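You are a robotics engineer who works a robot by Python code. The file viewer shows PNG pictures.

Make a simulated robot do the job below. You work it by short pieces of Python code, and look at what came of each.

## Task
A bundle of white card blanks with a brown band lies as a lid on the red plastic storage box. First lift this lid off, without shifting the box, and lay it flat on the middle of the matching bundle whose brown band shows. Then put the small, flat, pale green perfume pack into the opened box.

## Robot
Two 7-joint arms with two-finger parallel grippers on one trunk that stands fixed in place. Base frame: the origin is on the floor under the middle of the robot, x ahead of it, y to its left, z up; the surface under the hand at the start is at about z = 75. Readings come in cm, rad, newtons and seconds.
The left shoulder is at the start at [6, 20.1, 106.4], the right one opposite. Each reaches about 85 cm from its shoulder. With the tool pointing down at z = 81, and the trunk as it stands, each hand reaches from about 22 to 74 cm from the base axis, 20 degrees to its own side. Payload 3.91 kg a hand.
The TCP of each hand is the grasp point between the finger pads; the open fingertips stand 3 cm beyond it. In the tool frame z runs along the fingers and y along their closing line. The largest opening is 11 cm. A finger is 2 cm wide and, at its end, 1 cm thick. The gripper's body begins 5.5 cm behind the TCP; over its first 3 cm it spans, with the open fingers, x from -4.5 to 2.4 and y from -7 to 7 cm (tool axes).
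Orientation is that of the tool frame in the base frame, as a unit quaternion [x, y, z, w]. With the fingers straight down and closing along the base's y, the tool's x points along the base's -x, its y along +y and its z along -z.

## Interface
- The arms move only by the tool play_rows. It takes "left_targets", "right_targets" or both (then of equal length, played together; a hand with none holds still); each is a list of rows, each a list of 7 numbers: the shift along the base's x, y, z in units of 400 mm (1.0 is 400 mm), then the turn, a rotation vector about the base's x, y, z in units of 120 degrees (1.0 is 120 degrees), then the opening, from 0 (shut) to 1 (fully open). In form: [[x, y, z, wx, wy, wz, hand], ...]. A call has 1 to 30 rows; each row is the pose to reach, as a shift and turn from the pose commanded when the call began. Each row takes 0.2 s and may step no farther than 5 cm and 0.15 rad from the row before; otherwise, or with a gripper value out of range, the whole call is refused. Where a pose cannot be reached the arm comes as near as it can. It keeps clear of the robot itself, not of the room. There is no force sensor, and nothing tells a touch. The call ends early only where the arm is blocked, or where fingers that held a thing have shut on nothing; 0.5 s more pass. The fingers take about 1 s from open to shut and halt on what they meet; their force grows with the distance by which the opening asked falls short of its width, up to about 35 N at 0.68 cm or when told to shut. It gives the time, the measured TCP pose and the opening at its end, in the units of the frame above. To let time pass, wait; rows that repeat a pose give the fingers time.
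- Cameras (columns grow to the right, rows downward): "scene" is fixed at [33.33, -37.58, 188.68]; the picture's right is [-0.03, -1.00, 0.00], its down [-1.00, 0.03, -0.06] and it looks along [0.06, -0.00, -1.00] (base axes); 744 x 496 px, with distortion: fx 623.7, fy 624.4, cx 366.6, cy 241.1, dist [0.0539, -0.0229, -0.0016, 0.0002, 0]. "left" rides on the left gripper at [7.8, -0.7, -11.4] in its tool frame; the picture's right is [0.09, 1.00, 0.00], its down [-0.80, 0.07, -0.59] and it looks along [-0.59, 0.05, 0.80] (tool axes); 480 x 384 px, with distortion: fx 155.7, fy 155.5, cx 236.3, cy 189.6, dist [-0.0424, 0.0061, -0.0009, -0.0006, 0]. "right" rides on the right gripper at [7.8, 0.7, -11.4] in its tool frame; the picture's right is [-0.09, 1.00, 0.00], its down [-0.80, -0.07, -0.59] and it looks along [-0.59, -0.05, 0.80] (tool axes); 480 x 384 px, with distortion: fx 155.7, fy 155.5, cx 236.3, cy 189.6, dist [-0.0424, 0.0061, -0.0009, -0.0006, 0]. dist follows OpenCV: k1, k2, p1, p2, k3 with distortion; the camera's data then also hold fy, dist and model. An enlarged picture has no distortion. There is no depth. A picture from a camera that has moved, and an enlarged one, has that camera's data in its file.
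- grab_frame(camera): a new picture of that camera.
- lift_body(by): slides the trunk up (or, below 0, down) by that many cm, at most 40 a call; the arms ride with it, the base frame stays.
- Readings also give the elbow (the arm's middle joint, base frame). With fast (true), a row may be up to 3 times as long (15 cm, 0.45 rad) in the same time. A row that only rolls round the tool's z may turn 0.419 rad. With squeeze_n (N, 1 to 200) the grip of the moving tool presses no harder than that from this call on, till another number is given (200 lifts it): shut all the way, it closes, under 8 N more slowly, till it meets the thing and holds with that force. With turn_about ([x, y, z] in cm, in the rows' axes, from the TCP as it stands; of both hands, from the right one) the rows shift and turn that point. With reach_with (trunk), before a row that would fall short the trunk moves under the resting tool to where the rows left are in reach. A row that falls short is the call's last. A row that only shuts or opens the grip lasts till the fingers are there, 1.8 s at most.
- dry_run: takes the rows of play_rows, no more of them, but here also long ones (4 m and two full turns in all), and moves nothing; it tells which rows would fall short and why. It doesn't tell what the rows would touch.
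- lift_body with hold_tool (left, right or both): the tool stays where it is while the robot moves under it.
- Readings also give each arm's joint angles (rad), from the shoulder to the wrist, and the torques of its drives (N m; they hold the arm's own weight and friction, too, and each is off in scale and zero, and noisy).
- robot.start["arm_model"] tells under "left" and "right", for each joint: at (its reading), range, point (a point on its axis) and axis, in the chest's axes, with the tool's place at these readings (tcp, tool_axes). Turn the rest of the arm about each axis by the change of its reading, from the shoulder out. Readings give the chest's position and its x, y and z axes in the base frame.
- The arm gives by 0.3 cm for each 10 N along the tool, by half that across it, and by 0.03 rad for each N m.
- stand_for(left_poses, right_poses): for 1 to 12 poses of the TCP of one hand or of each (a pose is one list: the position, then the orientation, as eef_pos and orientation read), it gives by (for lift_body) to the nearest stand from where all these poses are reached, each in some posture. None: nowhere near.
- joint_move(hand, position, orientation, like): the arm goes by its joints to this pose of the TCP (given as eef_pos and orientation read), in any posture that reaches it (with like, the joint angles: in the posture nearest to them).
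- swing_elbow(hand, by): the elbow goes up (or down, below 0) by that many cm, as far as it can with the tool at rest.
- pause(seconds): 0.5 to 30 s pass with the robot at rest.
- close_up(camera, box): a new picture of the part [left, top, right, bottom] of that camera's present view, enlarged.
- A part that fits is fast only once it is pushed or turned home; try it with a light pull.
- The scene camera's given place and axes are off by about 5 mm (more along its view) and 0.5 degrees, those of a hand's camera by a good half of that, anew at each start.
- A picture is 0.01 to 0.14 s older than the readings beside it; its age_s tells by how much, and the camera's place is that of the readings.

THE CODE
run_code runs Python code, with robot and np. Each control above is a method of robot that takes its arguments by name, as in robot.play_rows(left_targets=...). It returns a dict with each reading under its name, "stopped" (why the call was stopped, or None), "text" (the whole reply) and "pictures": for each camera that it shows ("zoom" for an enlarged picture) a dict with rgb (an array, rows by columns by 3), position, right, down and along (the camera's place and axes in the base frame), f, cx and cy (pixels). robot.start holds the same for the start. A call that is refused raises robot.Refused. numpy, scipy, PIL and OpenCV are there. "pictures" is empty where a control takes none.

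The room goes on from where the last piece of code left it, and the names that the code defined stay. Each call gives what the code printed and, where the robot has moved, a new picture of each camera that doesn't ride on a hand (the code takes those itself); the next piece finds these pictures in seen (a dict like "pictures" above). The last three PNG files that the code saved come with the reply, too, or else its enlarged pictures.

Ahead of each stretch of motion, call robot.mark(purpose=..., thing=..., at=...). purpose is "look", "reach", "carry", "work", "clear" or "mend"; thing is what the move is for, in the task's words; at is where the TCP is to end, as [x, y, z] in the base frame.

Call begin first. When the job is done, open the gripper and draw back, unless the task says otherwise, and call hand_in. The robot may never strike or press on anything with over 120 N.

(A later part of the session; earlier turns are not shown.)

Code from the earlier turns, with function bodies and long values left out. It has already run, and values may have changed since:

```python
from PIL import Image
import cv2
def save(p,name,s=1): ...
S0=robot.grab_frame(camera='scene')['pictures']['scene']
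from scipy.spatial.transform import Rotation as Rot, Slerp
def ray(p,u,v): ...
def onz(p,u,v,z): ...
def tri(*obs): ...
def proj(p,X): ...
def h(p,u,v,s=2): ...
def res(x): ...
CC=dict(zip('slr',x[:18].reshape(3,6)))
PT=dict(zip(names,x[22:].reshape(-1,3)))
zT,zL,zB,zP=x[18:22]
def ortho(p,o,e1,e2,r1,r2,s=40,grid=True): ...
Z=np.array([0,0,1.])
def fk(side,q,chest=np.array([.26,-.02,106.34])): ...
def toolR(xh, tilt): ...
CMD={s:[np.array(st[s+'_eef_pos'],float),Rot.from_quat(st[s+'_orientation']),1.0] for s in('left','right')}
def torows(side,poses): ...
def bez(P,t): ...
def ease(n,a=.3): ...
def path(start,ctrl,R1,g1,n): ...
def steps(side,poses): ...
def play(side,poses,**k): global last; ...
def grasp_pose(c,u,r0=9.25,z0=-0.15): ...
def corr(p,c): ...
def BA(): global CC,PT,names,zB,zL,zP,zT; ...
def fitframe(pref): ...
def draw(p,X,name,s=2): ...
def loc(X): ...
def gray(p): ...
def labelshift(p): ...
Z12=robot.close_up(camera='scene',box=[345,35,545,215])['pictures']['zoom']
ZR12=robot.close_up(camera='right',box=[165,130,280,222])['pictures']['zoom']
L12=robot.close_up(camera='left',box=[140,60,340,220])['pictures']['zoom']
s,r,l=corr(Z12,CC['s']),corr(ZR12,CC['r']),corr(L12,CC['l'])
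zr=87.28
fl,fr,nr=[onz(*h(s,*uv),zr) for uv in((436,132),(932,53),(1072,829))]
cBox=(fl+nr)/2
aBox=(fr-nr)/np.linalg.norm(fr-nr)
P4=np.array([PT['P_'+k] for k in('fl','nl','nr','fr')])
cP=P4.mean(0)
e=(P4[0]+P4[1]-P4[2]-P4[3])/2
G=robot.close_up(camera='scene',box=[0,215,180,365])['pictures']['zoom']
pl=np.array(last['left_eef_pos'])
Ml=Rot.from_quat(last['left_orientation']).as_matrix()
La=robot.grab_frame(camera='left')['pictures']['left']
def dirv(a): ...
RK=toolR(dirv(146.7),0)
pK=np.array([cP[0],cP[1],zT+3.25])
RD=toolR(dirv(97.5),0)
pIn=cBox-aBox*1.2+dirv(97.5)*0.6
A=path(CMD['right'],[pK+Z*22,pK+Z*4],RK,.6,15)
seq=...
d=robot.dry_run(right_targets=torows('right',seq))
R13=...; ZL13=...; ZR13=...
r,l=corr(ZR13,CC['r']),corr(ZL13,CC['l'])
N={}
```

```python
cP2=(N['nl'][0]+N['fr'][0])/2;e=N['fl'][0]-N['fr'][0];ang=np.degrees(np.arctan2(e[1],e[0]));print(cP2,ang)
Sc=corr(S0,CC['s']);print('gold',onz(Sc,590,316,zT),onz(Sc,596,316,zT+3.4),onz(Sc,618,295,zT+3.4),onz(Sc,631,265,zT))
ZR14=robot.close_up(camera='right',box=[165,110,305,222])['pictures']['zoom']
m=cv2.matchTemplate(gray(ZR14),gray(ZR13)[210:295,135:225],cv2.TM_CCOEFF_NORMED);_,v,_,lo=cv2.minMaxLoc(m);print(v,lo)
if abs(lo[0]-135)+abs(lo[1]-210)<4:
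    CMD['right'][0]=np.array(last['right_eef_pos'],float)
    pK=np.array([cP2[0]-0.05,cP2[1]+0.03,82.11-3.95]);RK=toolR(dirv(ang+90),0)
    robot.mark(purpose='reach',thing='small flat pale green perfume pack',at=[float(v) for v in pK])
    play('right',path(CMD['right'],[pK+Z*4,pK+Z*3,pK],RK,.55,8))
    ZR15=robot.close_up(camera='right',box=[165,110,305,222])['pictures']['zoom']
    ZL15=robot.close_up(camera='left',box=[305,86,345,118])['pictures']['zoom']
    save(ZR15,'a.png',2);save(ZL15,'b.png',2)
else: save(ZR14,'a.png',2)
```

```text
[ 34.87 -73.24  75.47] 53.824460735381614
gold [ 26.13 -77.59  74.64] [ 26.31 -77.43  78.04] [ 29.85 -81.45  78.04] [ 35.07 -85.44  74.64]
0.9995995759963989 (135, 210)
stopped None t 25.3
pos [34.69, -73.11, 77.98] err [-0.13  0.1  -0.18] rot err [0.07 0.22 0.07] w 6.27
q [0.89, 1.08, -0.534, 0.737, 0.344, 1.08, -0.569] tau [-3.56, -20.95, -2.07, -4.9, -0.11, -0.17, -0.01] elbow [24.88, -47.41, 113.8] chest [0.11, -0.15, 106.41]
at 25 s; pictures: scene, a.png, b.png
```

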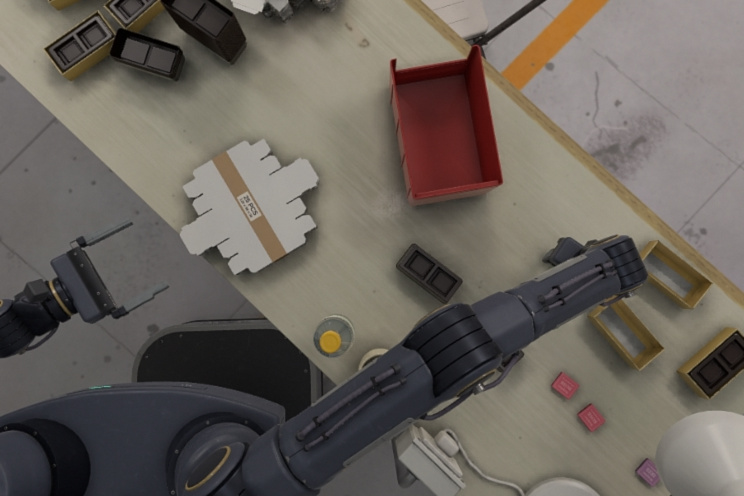

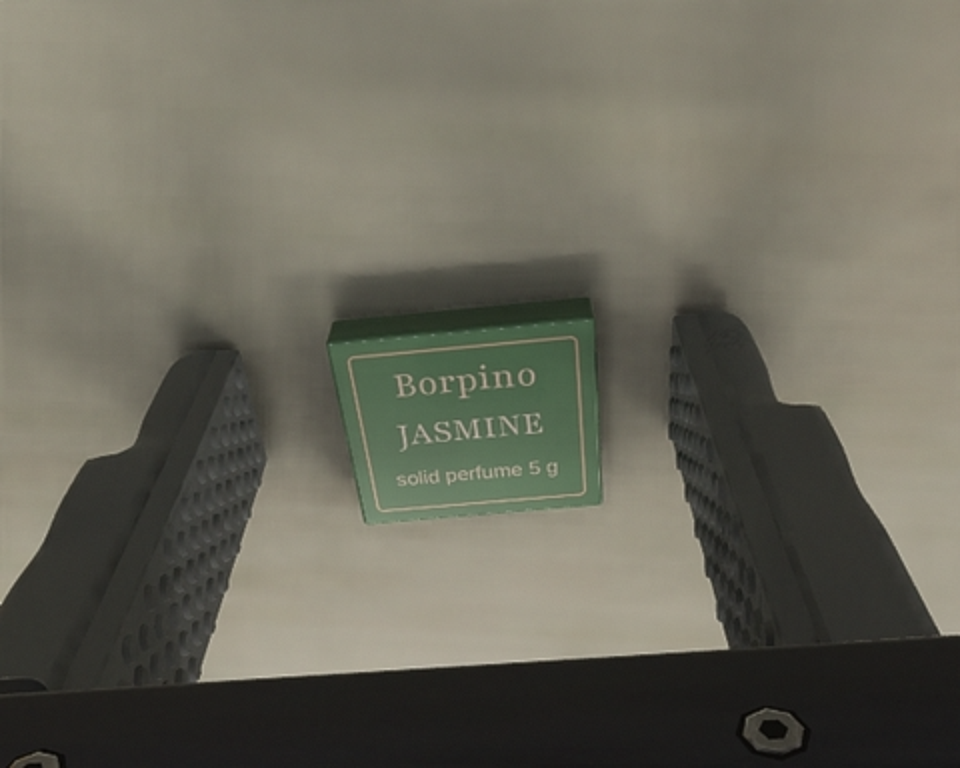

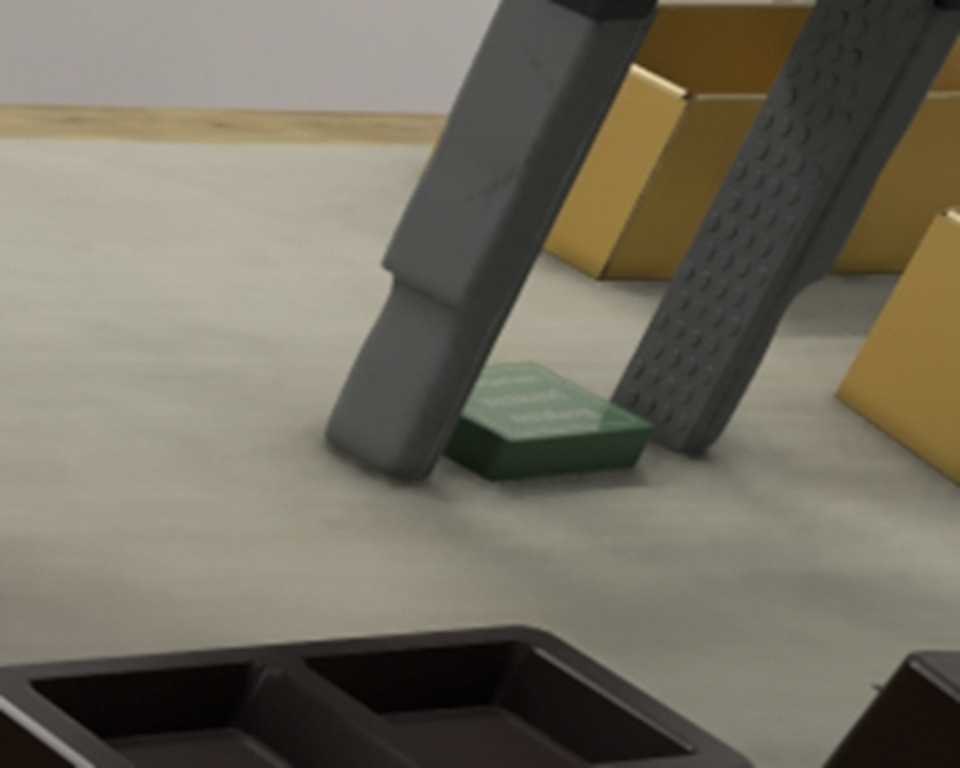

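```python
play('right',[(pK+Z*0.06,RK,0.0)],squeeze_n=12)
zK=last['right_eef_pos'][2]
ZR16=robot.close_up(camera='right',box=[165,110,305,222])['pictures']['zoom']
pIn[2]=pK[2]+0.4
C=path(CMD['right'],[pK+Z*16,pK+Z*22+np.array([6,6,0]),pIn+Z*21,pIn+Z*13],RD,0.0,16);print(steps('right',C))
bB=np.cross(Z,aBox)
def boxclear(p):
    d=p-cBox;return np.hypot(max(abs(d@aBox)-11.8,0),max(abs(d@bB)-7.5,0)),p[2]-3.2-zr
cl=np.array([boxclear(p) for p,_,_ in C]);print(cl.T)
d=robot.dry_run(right_targets=torows('right',C+[(pIn+Z*k,RD,0) for k in(8,4,0)]));print(d['text'])
if 3.2<last['right_width']<4.1 and 'every row' in d['text'] and all((cl[:-4,0]>7)|(cl[:-4,1]>2.5)):
    robot.mark(purpose='carry',thing='pale green perfume pack, into the opened red box',at=[float(v) for v in pIn])
    play('right',C)
R17=robot.grab_frame(camera='right')['pictures']['right']
ZL17=robot.close_up(camera='left',box=[195,10,335,122])['pictures']['zoom']
save(ZR16,'a.png',1);save(R17,'b.png',2);save(ZL17,'c.png',2)
```

```text
stopped None t 27.7
pos [34.79, -73.12, 78.1] err [-0.03  0.09 -0.12] rot err [ 0.11  0.33 -0.04] w 3.73
q [0.892, 1.082, -0.534, 0.73, 0.342, 1.086, -0.567] tau [-3.56, -20.41, -1.68, -5.7, 0.04, 0.14, -0.06] elbow [24.97, -47.78, 113.56] chest [0.1, -0.15, 106.41]
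(np.float64(4.027105285642914), 0.06447272341033498)
[[ 18.82  18.69  18.2   17.04  15.1   12.48   9.27   5.6    1.67   0.
    0.     0.     0.     0.     0.     0.  ]
 [-11.44  -9.19  -6.01  -2.58   0.53   3.01   4.86   6.12   6.79   6.9
    6.44   5.44   4.04   2.59   1.49   1.08]]
every row is in reach
stopped None t 31.3
pos [58.04, -50.89, 91.43] err [-0.04  0.11 -0.13] rot err [0.15 0.17 0.04] w 3.73
q [0.222, 1.037, -0.777, 0.745, 0.379, 1.306, 0.761] tau [-6.24, -19.76, -2.03, -5.79, 0.06, -0.05, -0.08] elbow [34.71, -32.15, 120.26] chest [0.14, 0.03, 106.45]
at 31 s; pictures: scene, a.png, b.png, c.png
```

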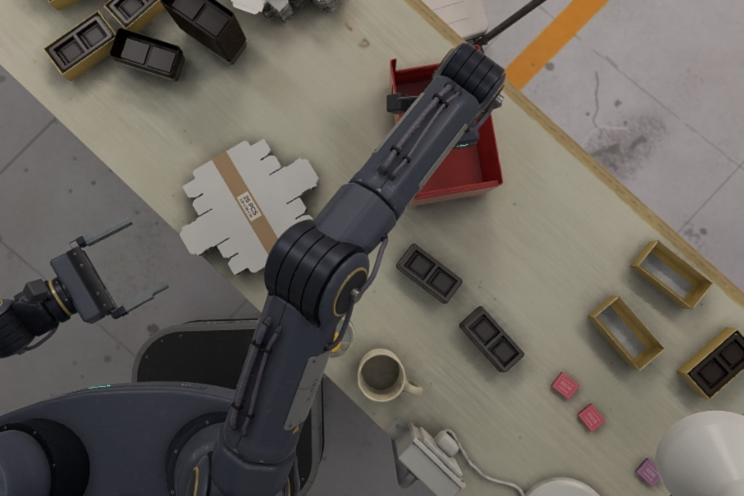

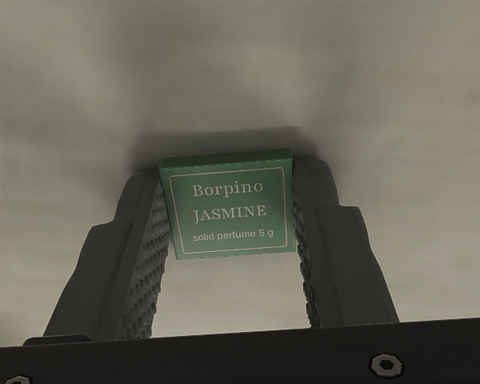

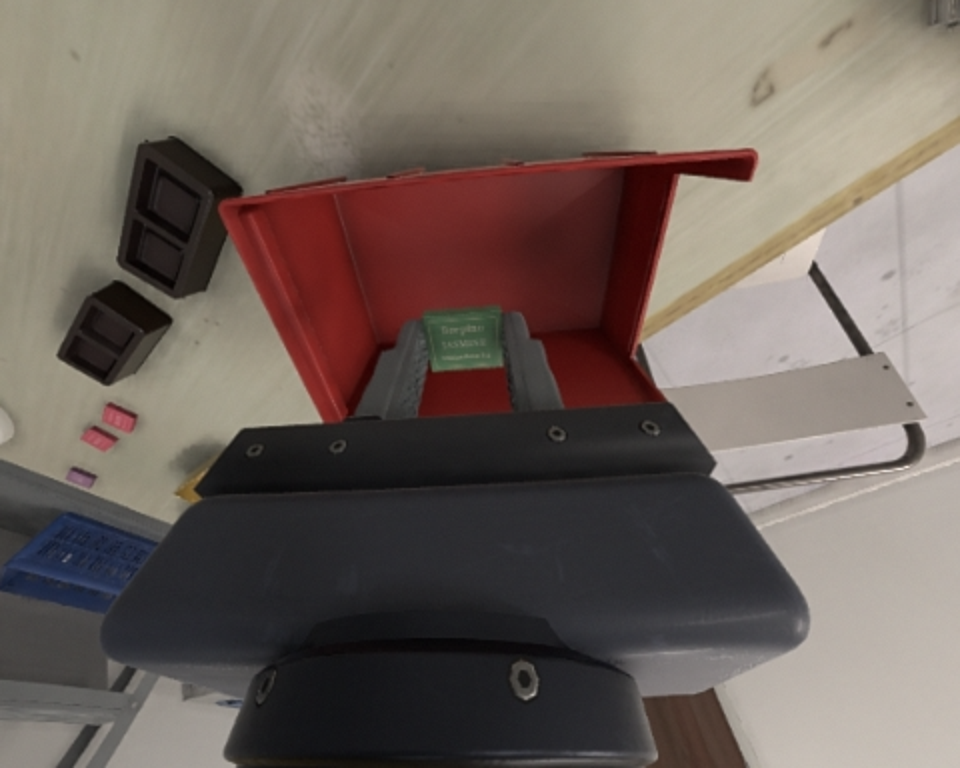

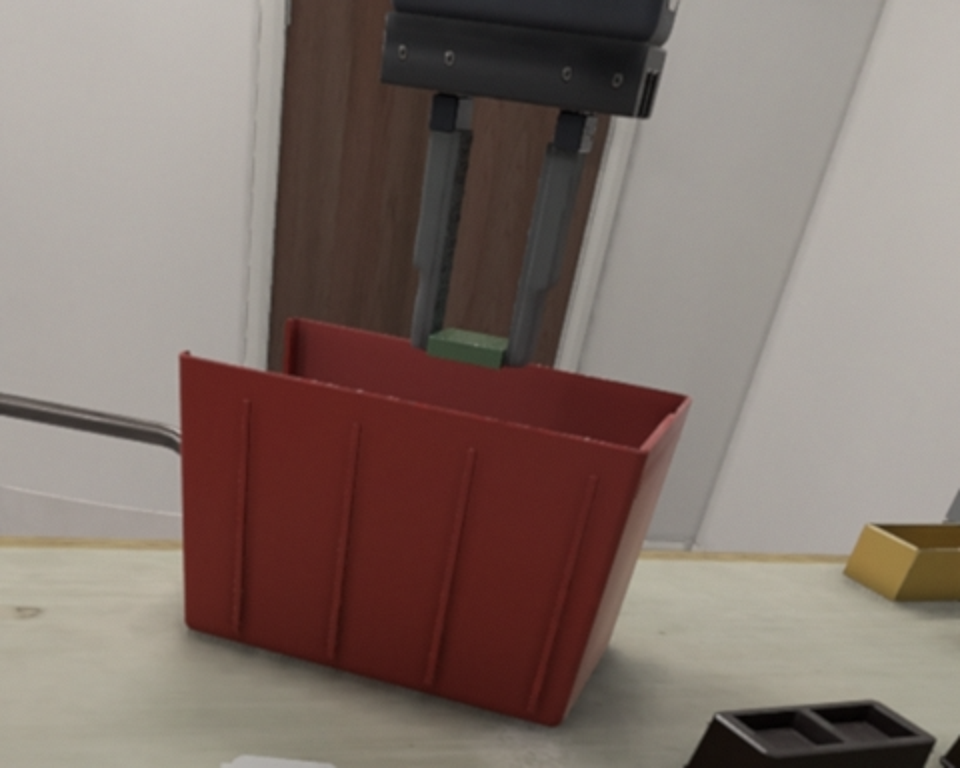

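```python
print('floor',tri(h(corr(Z12,CC['s']),851,217),h(corr(ZR12,CC['r']),369,600),h(corr(R17,CC['r']),600,327)),zK,pIn)
play('right',path(CMD['right'],[pIn],RD,0.0,10))
ZR18=robot.close_up(camera='right',box=[165,110,305,222])['pictures']['zoom']
R18=robot.grab_frame(camera='right')['pictures']['right']
ZL18=robot.close_up(camera='left',box=[195,10,335,122])['pictures']['zoom']
save(ZR18,'a.png',2);save(R18,'b.png',2);save(ZL18,'c.png',2)
```

```text
floor (array([ 71.29, -56.8 ,  74.83]), array([0.01, 0.14, 0.15])) 78.1 [ 58.08 -51.    78.56]
stopped None t 34.1
pos [57.97, -50.98, 78.53] err [-0.11  0.02 -0.03] rot err [0.24 0.1  0.04] w 3.73
q [0.321, 1.239, -0.709, 0.726, 0.412, 1.101, 0.75] tau [-5.25, -18.71, -2.01, -5.34, -0.08, -0.04, 0.0] elbow [36.33, -33.25, 113.2] chest [0.13, 0.04, 106.45]
at 34 s; pictures: scene, a.png, b.png, c.png
```

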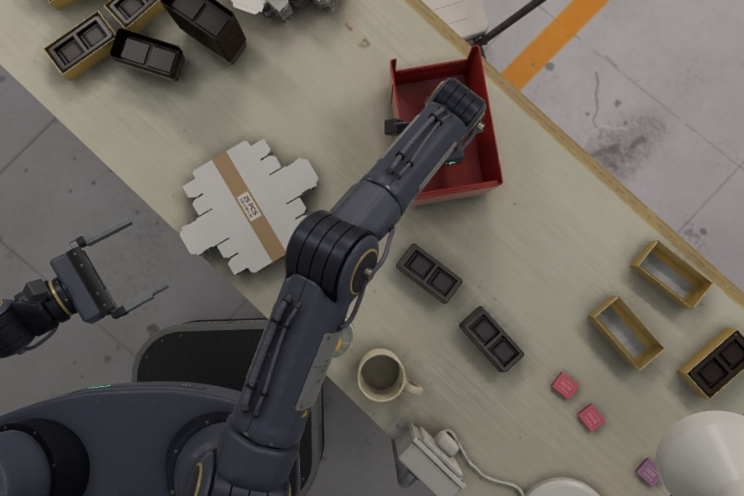

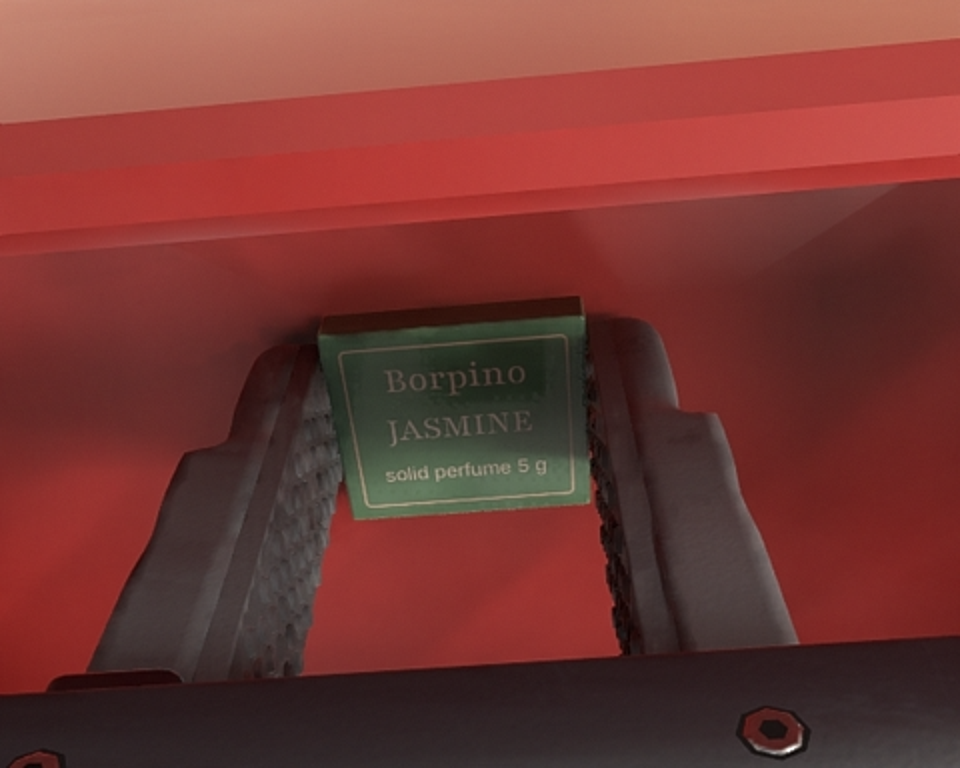

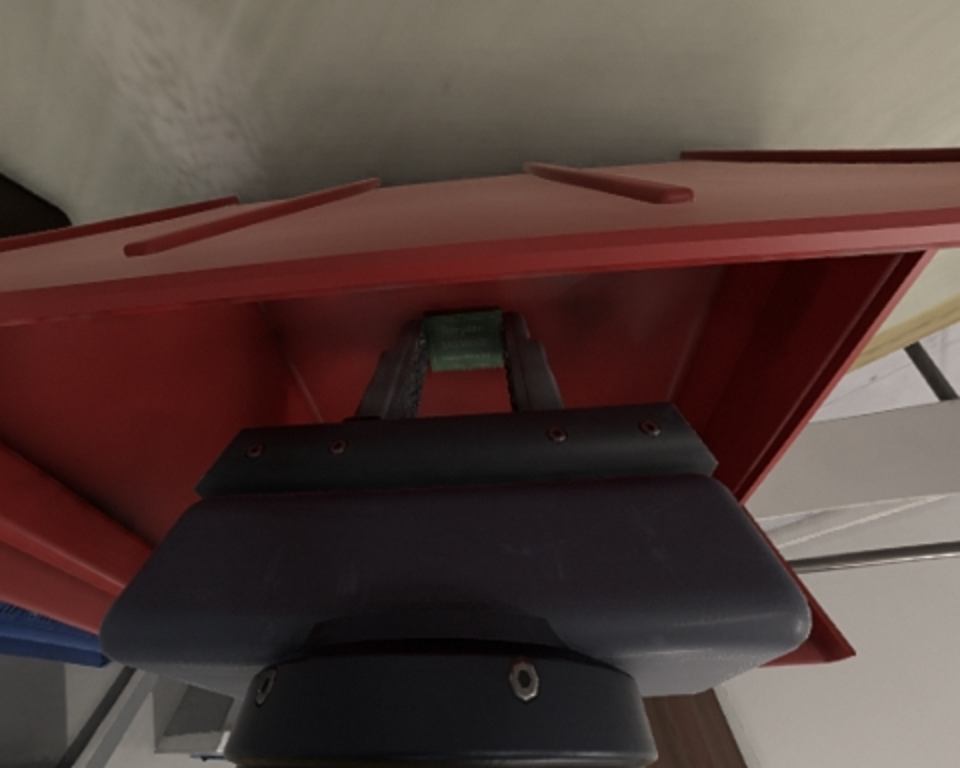

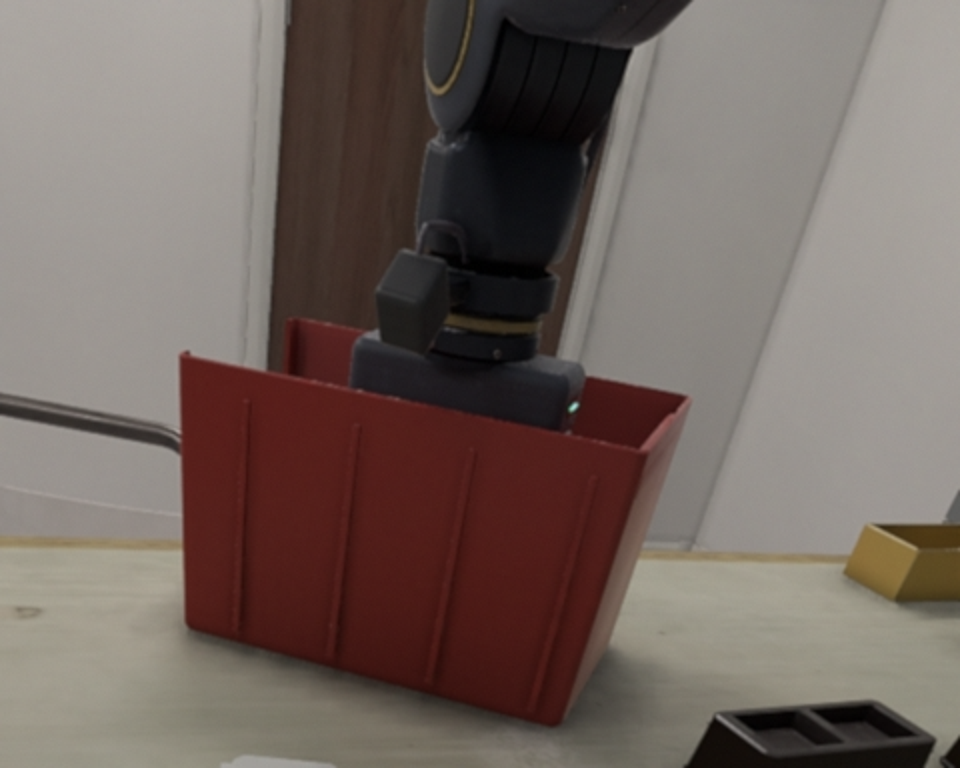

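```python
pE=np.array([43.,-50.,104.])
robot.mark(purpose='clear',thing='pale green perfume pack',at=[float(v) for v in pE])
play('right',[(pIn-Z*0.1,RD,.55)])
ZR19=robot.close_up(camera='right',box=[165,110,305,222])['pictures']['zoom']
W=path(CMD['right'],[pIn+Z*10,pIn+Z*19,pIn+Z*25,pE],RD,1.0,14)
W=[(p,R,float(.55+.45*np.clip((p[2]-88)/14,0,1))) for p,R,g in W]
print(steps('right',W));print(np.array([p-pIn for p,_,_ in W]).T)
ok=all(np.linalg.norm((p-pIn)[:2])<1 for p,_,_ in W if p[2]<91)
if last['right_width']>5.3 and ok: play('right',W)
Z20=robot.close_up(camera='scene',box=[345,35,545,215])['pictures']['zoom']
Z21=robot.close_up(camera='scene',box=[160,125,370,290])['pictures']['zoom']
save(ZR19,'a.png',1);save(Z20,'b.png',2);save(Z21,'c.png',2)
```

```text
stopped None t 34.8
pos [57.93, -50.93, 78.37] err [-0.15  0.07 -0.09] rot err [-0.17  0.15  0.2 ] w 6.03
q [0.318, 1.241, -0.712, 0.731, 0.41, 1.093, 0.752] tau [-6.35, -18.73, -1.51, -4.6, 0.09, -0.17, -0.06] elbow [36.44, -33.36, 113.41] chest [0.1, 0.04, 106.45]
(np.float64(3.2732360727553647), 0.0)
[[ -0.    -0.    -0.01  -0.04  -0.15  -0.42  -0.94  -1.84  -3.27  -5.39
   -8.3  -11.5  -14.08 -15.08]
 [  0.     0.     0.     0.     0.01   0.03   0.06   0.12   0.22   0.36
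    0.55   0.76   0.93   1.  ]
 [  0.58   2.51   5.36   8.63  11.82  14.78  17.46  19.82  21.83  23.44
   24.58  25.19  25.4   25.44]]
stopped None t 38.1
pos [43.0, -49.89, 103.69] err [ 0.    0.11 -0.31] rot err [-0.01  0.16  0.04] w 10.99
q [-0.096, 0.501, -0.965, 1.36, 0.161, 1.23, 0.649] tau [-4.25, -11.09, -1.86, -6.1, -0.1, 0.12, 0.0] elbow [22.39, -28.78, 134.58] chest [0.09, 0.03, 106.42]
at 38 s; pictures: scene, a.png, b.png, c.png
```

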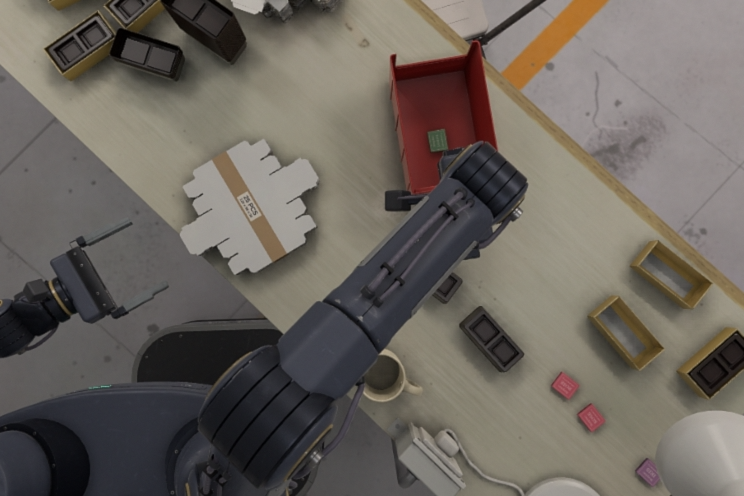

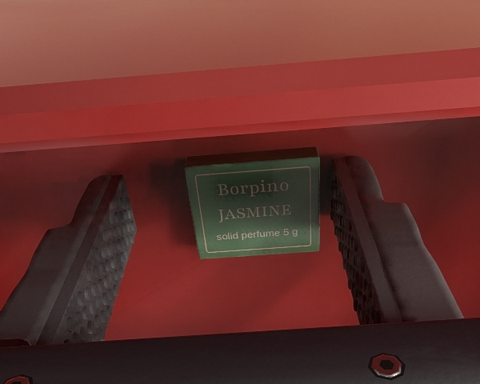

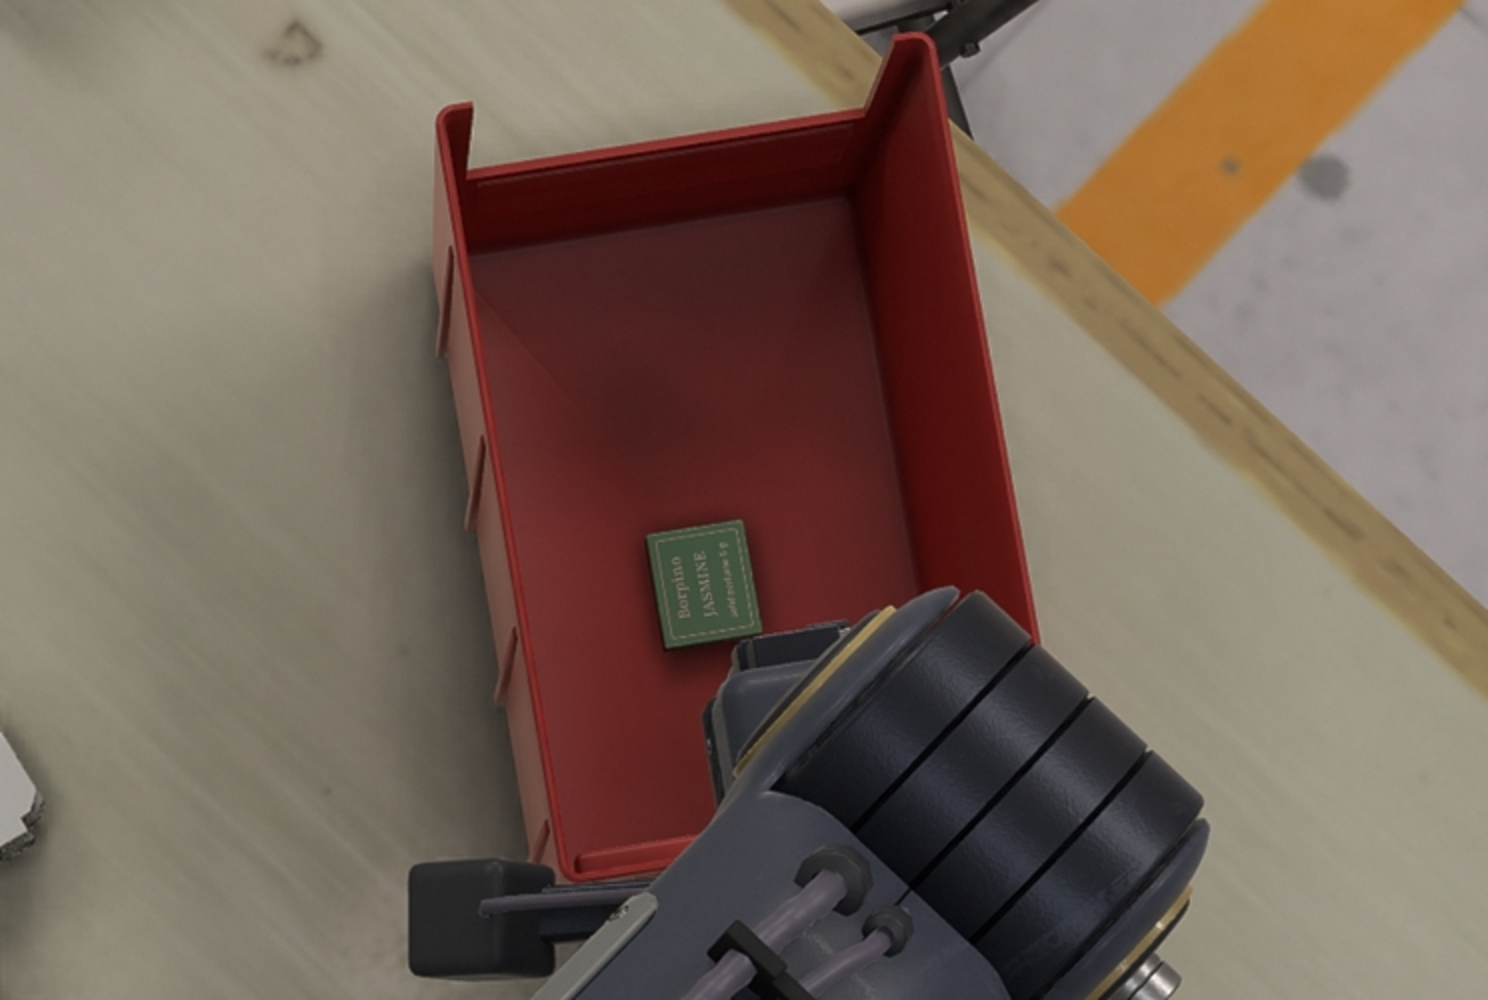

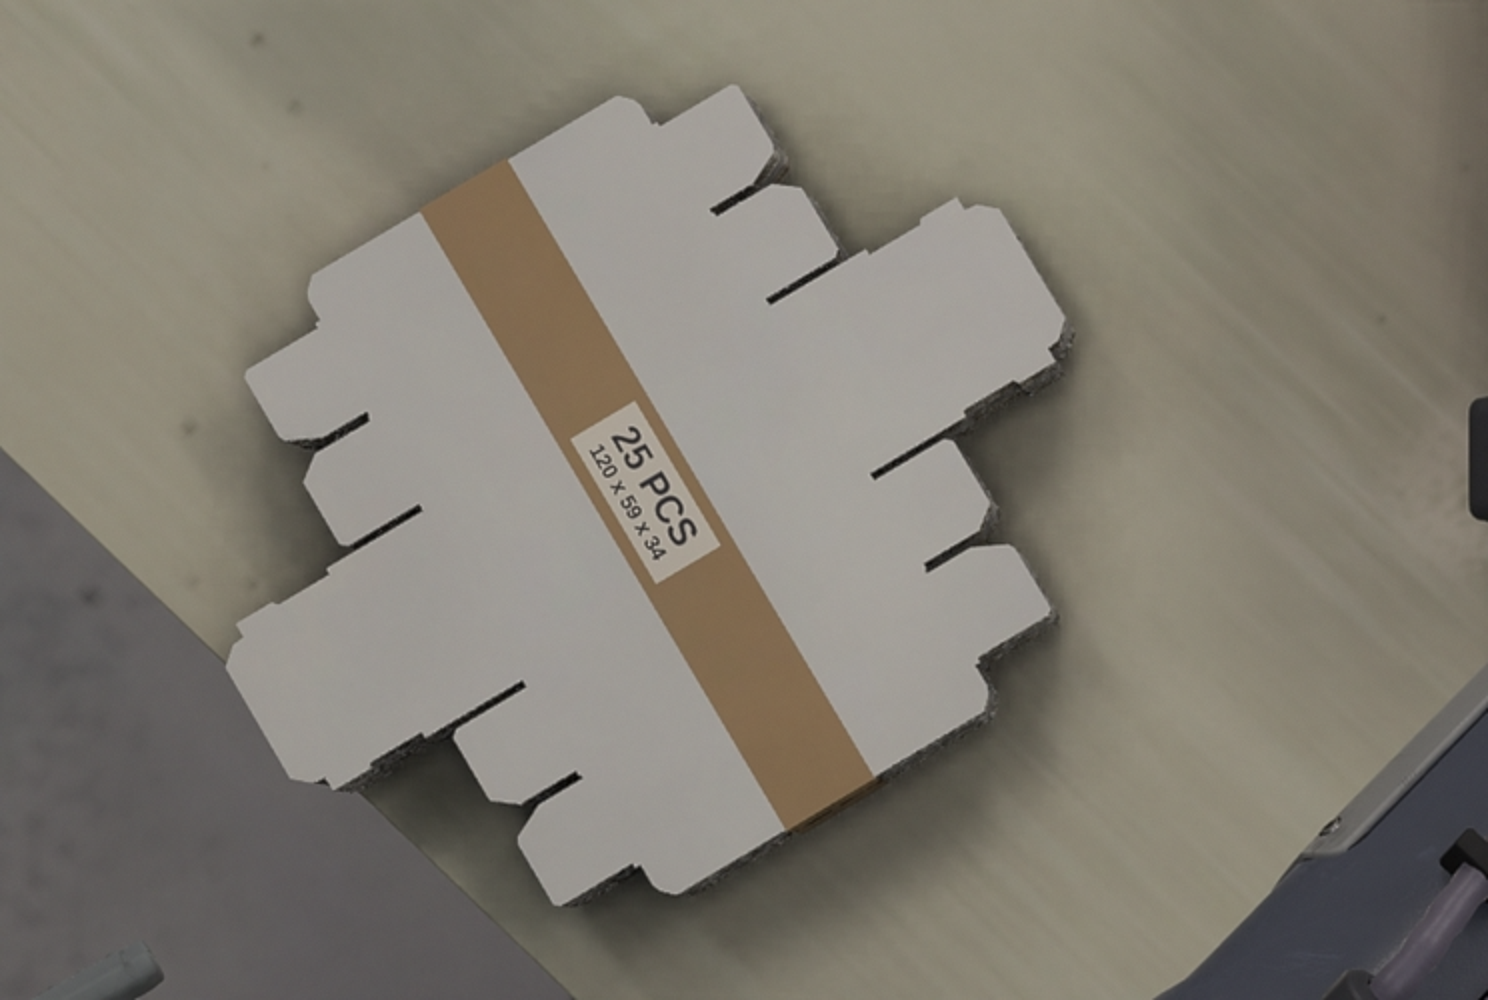

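```python
s=corr(Z12,CC['s'])
for n,(u,v) in dict(fl=(228,82),fr=(445,55),rib=(257,345)).items():
    T=np.asarray(Z12['rgb']).astype(np.uint8)[v-24:v+24,u-18:u+18]
    m=cv2.matchTemplate(np.asarray(Z20['rgb']).astype(np.uint8)[max(v-54,0):v+54,u-48:u+48],T,cv2.TM_CCOEFF_NORMED);_,q,_,lo=cv2.minMaxLoc(m)
    u2,v2=lo[0]+u-48+18,lo[1]+max(v-54,0)+24
    print(n,round(q,2),onz(s,u2,v2,84)-onz(s,u,v,84))
s=corr(Z21,CC['s'])
D=[onz(*h(s,*a),zB+1.25)-PT['B_'+n] for n,a in dict(nl1=(580,775),nl2=(524,684),fl2=(421,508),fl1=(368,416),nr1=(926,568),nr2=(872,476),fr2=(768,301),fr1=(712,212)).items()]
print('lid offset',np.mean(D,0))
save(robot.close_up(camera='left',box=[140,45,340,215])['pictures']['zoom'],'a.png',2)
save(robot.grab_frame(camera='right')['pictures']['right'],'b.png',2)
```

```text
fl 0.98 [ 0.81 -0.03  0.  ]
fr 0.98 [ 0.75 -0.03  0.  ]
rib 0.96 [0.74 0.03 0.  ]
lid offset [0.03 0.1  1.25]
at 38 s; pictures: a.png, b.png
```

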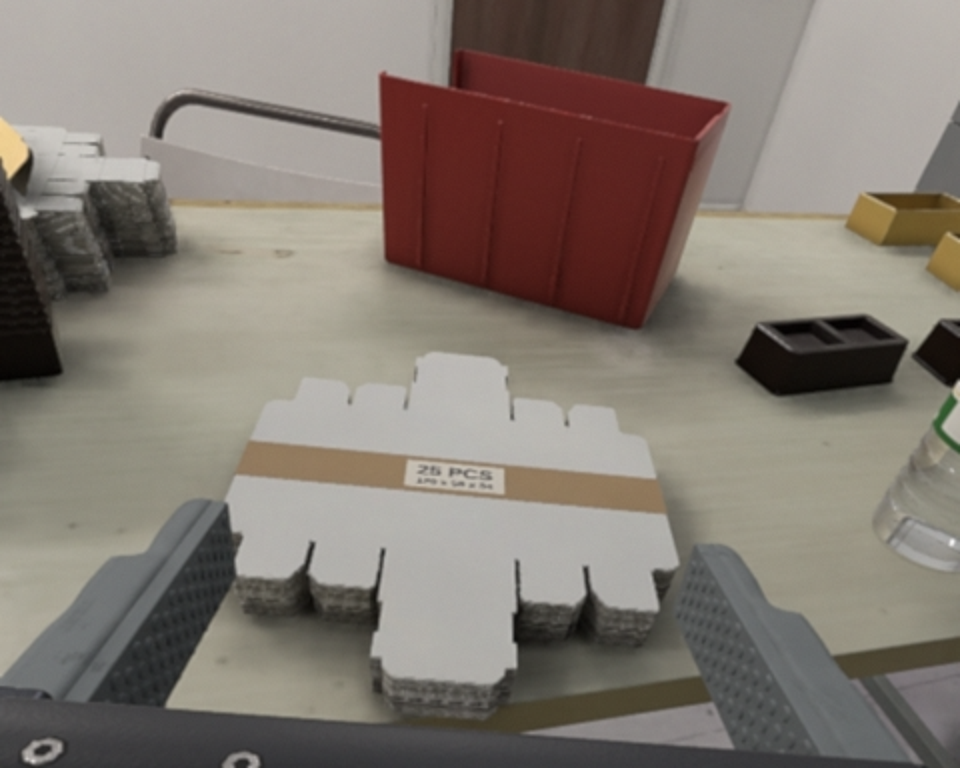

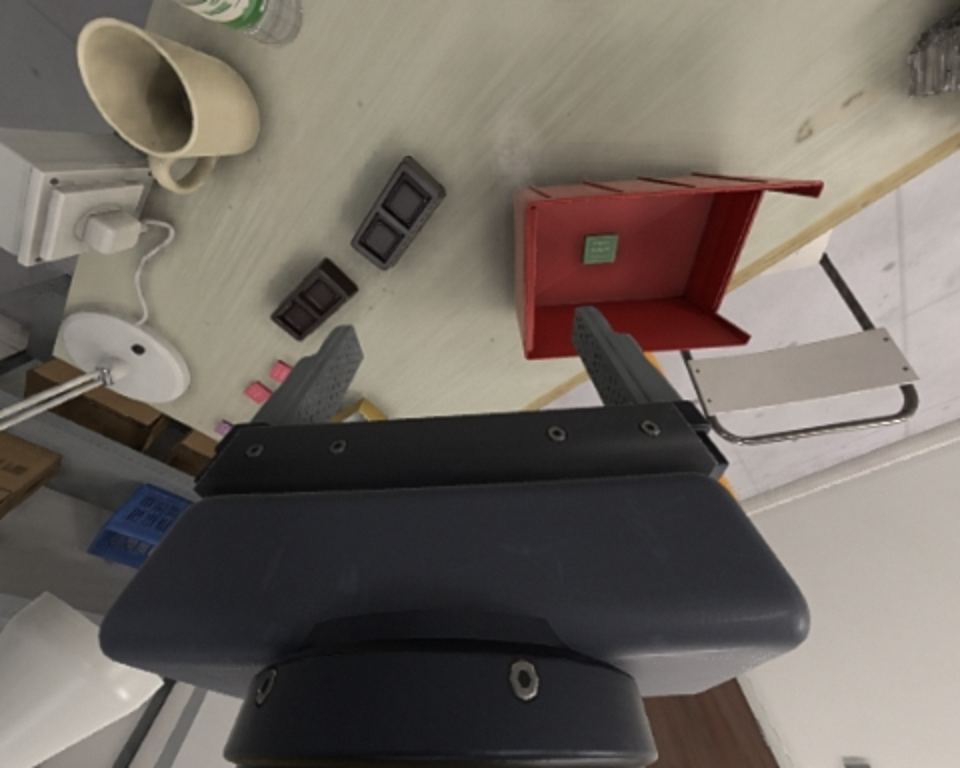

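Request:
hand_in()

```text
Handed in.
```

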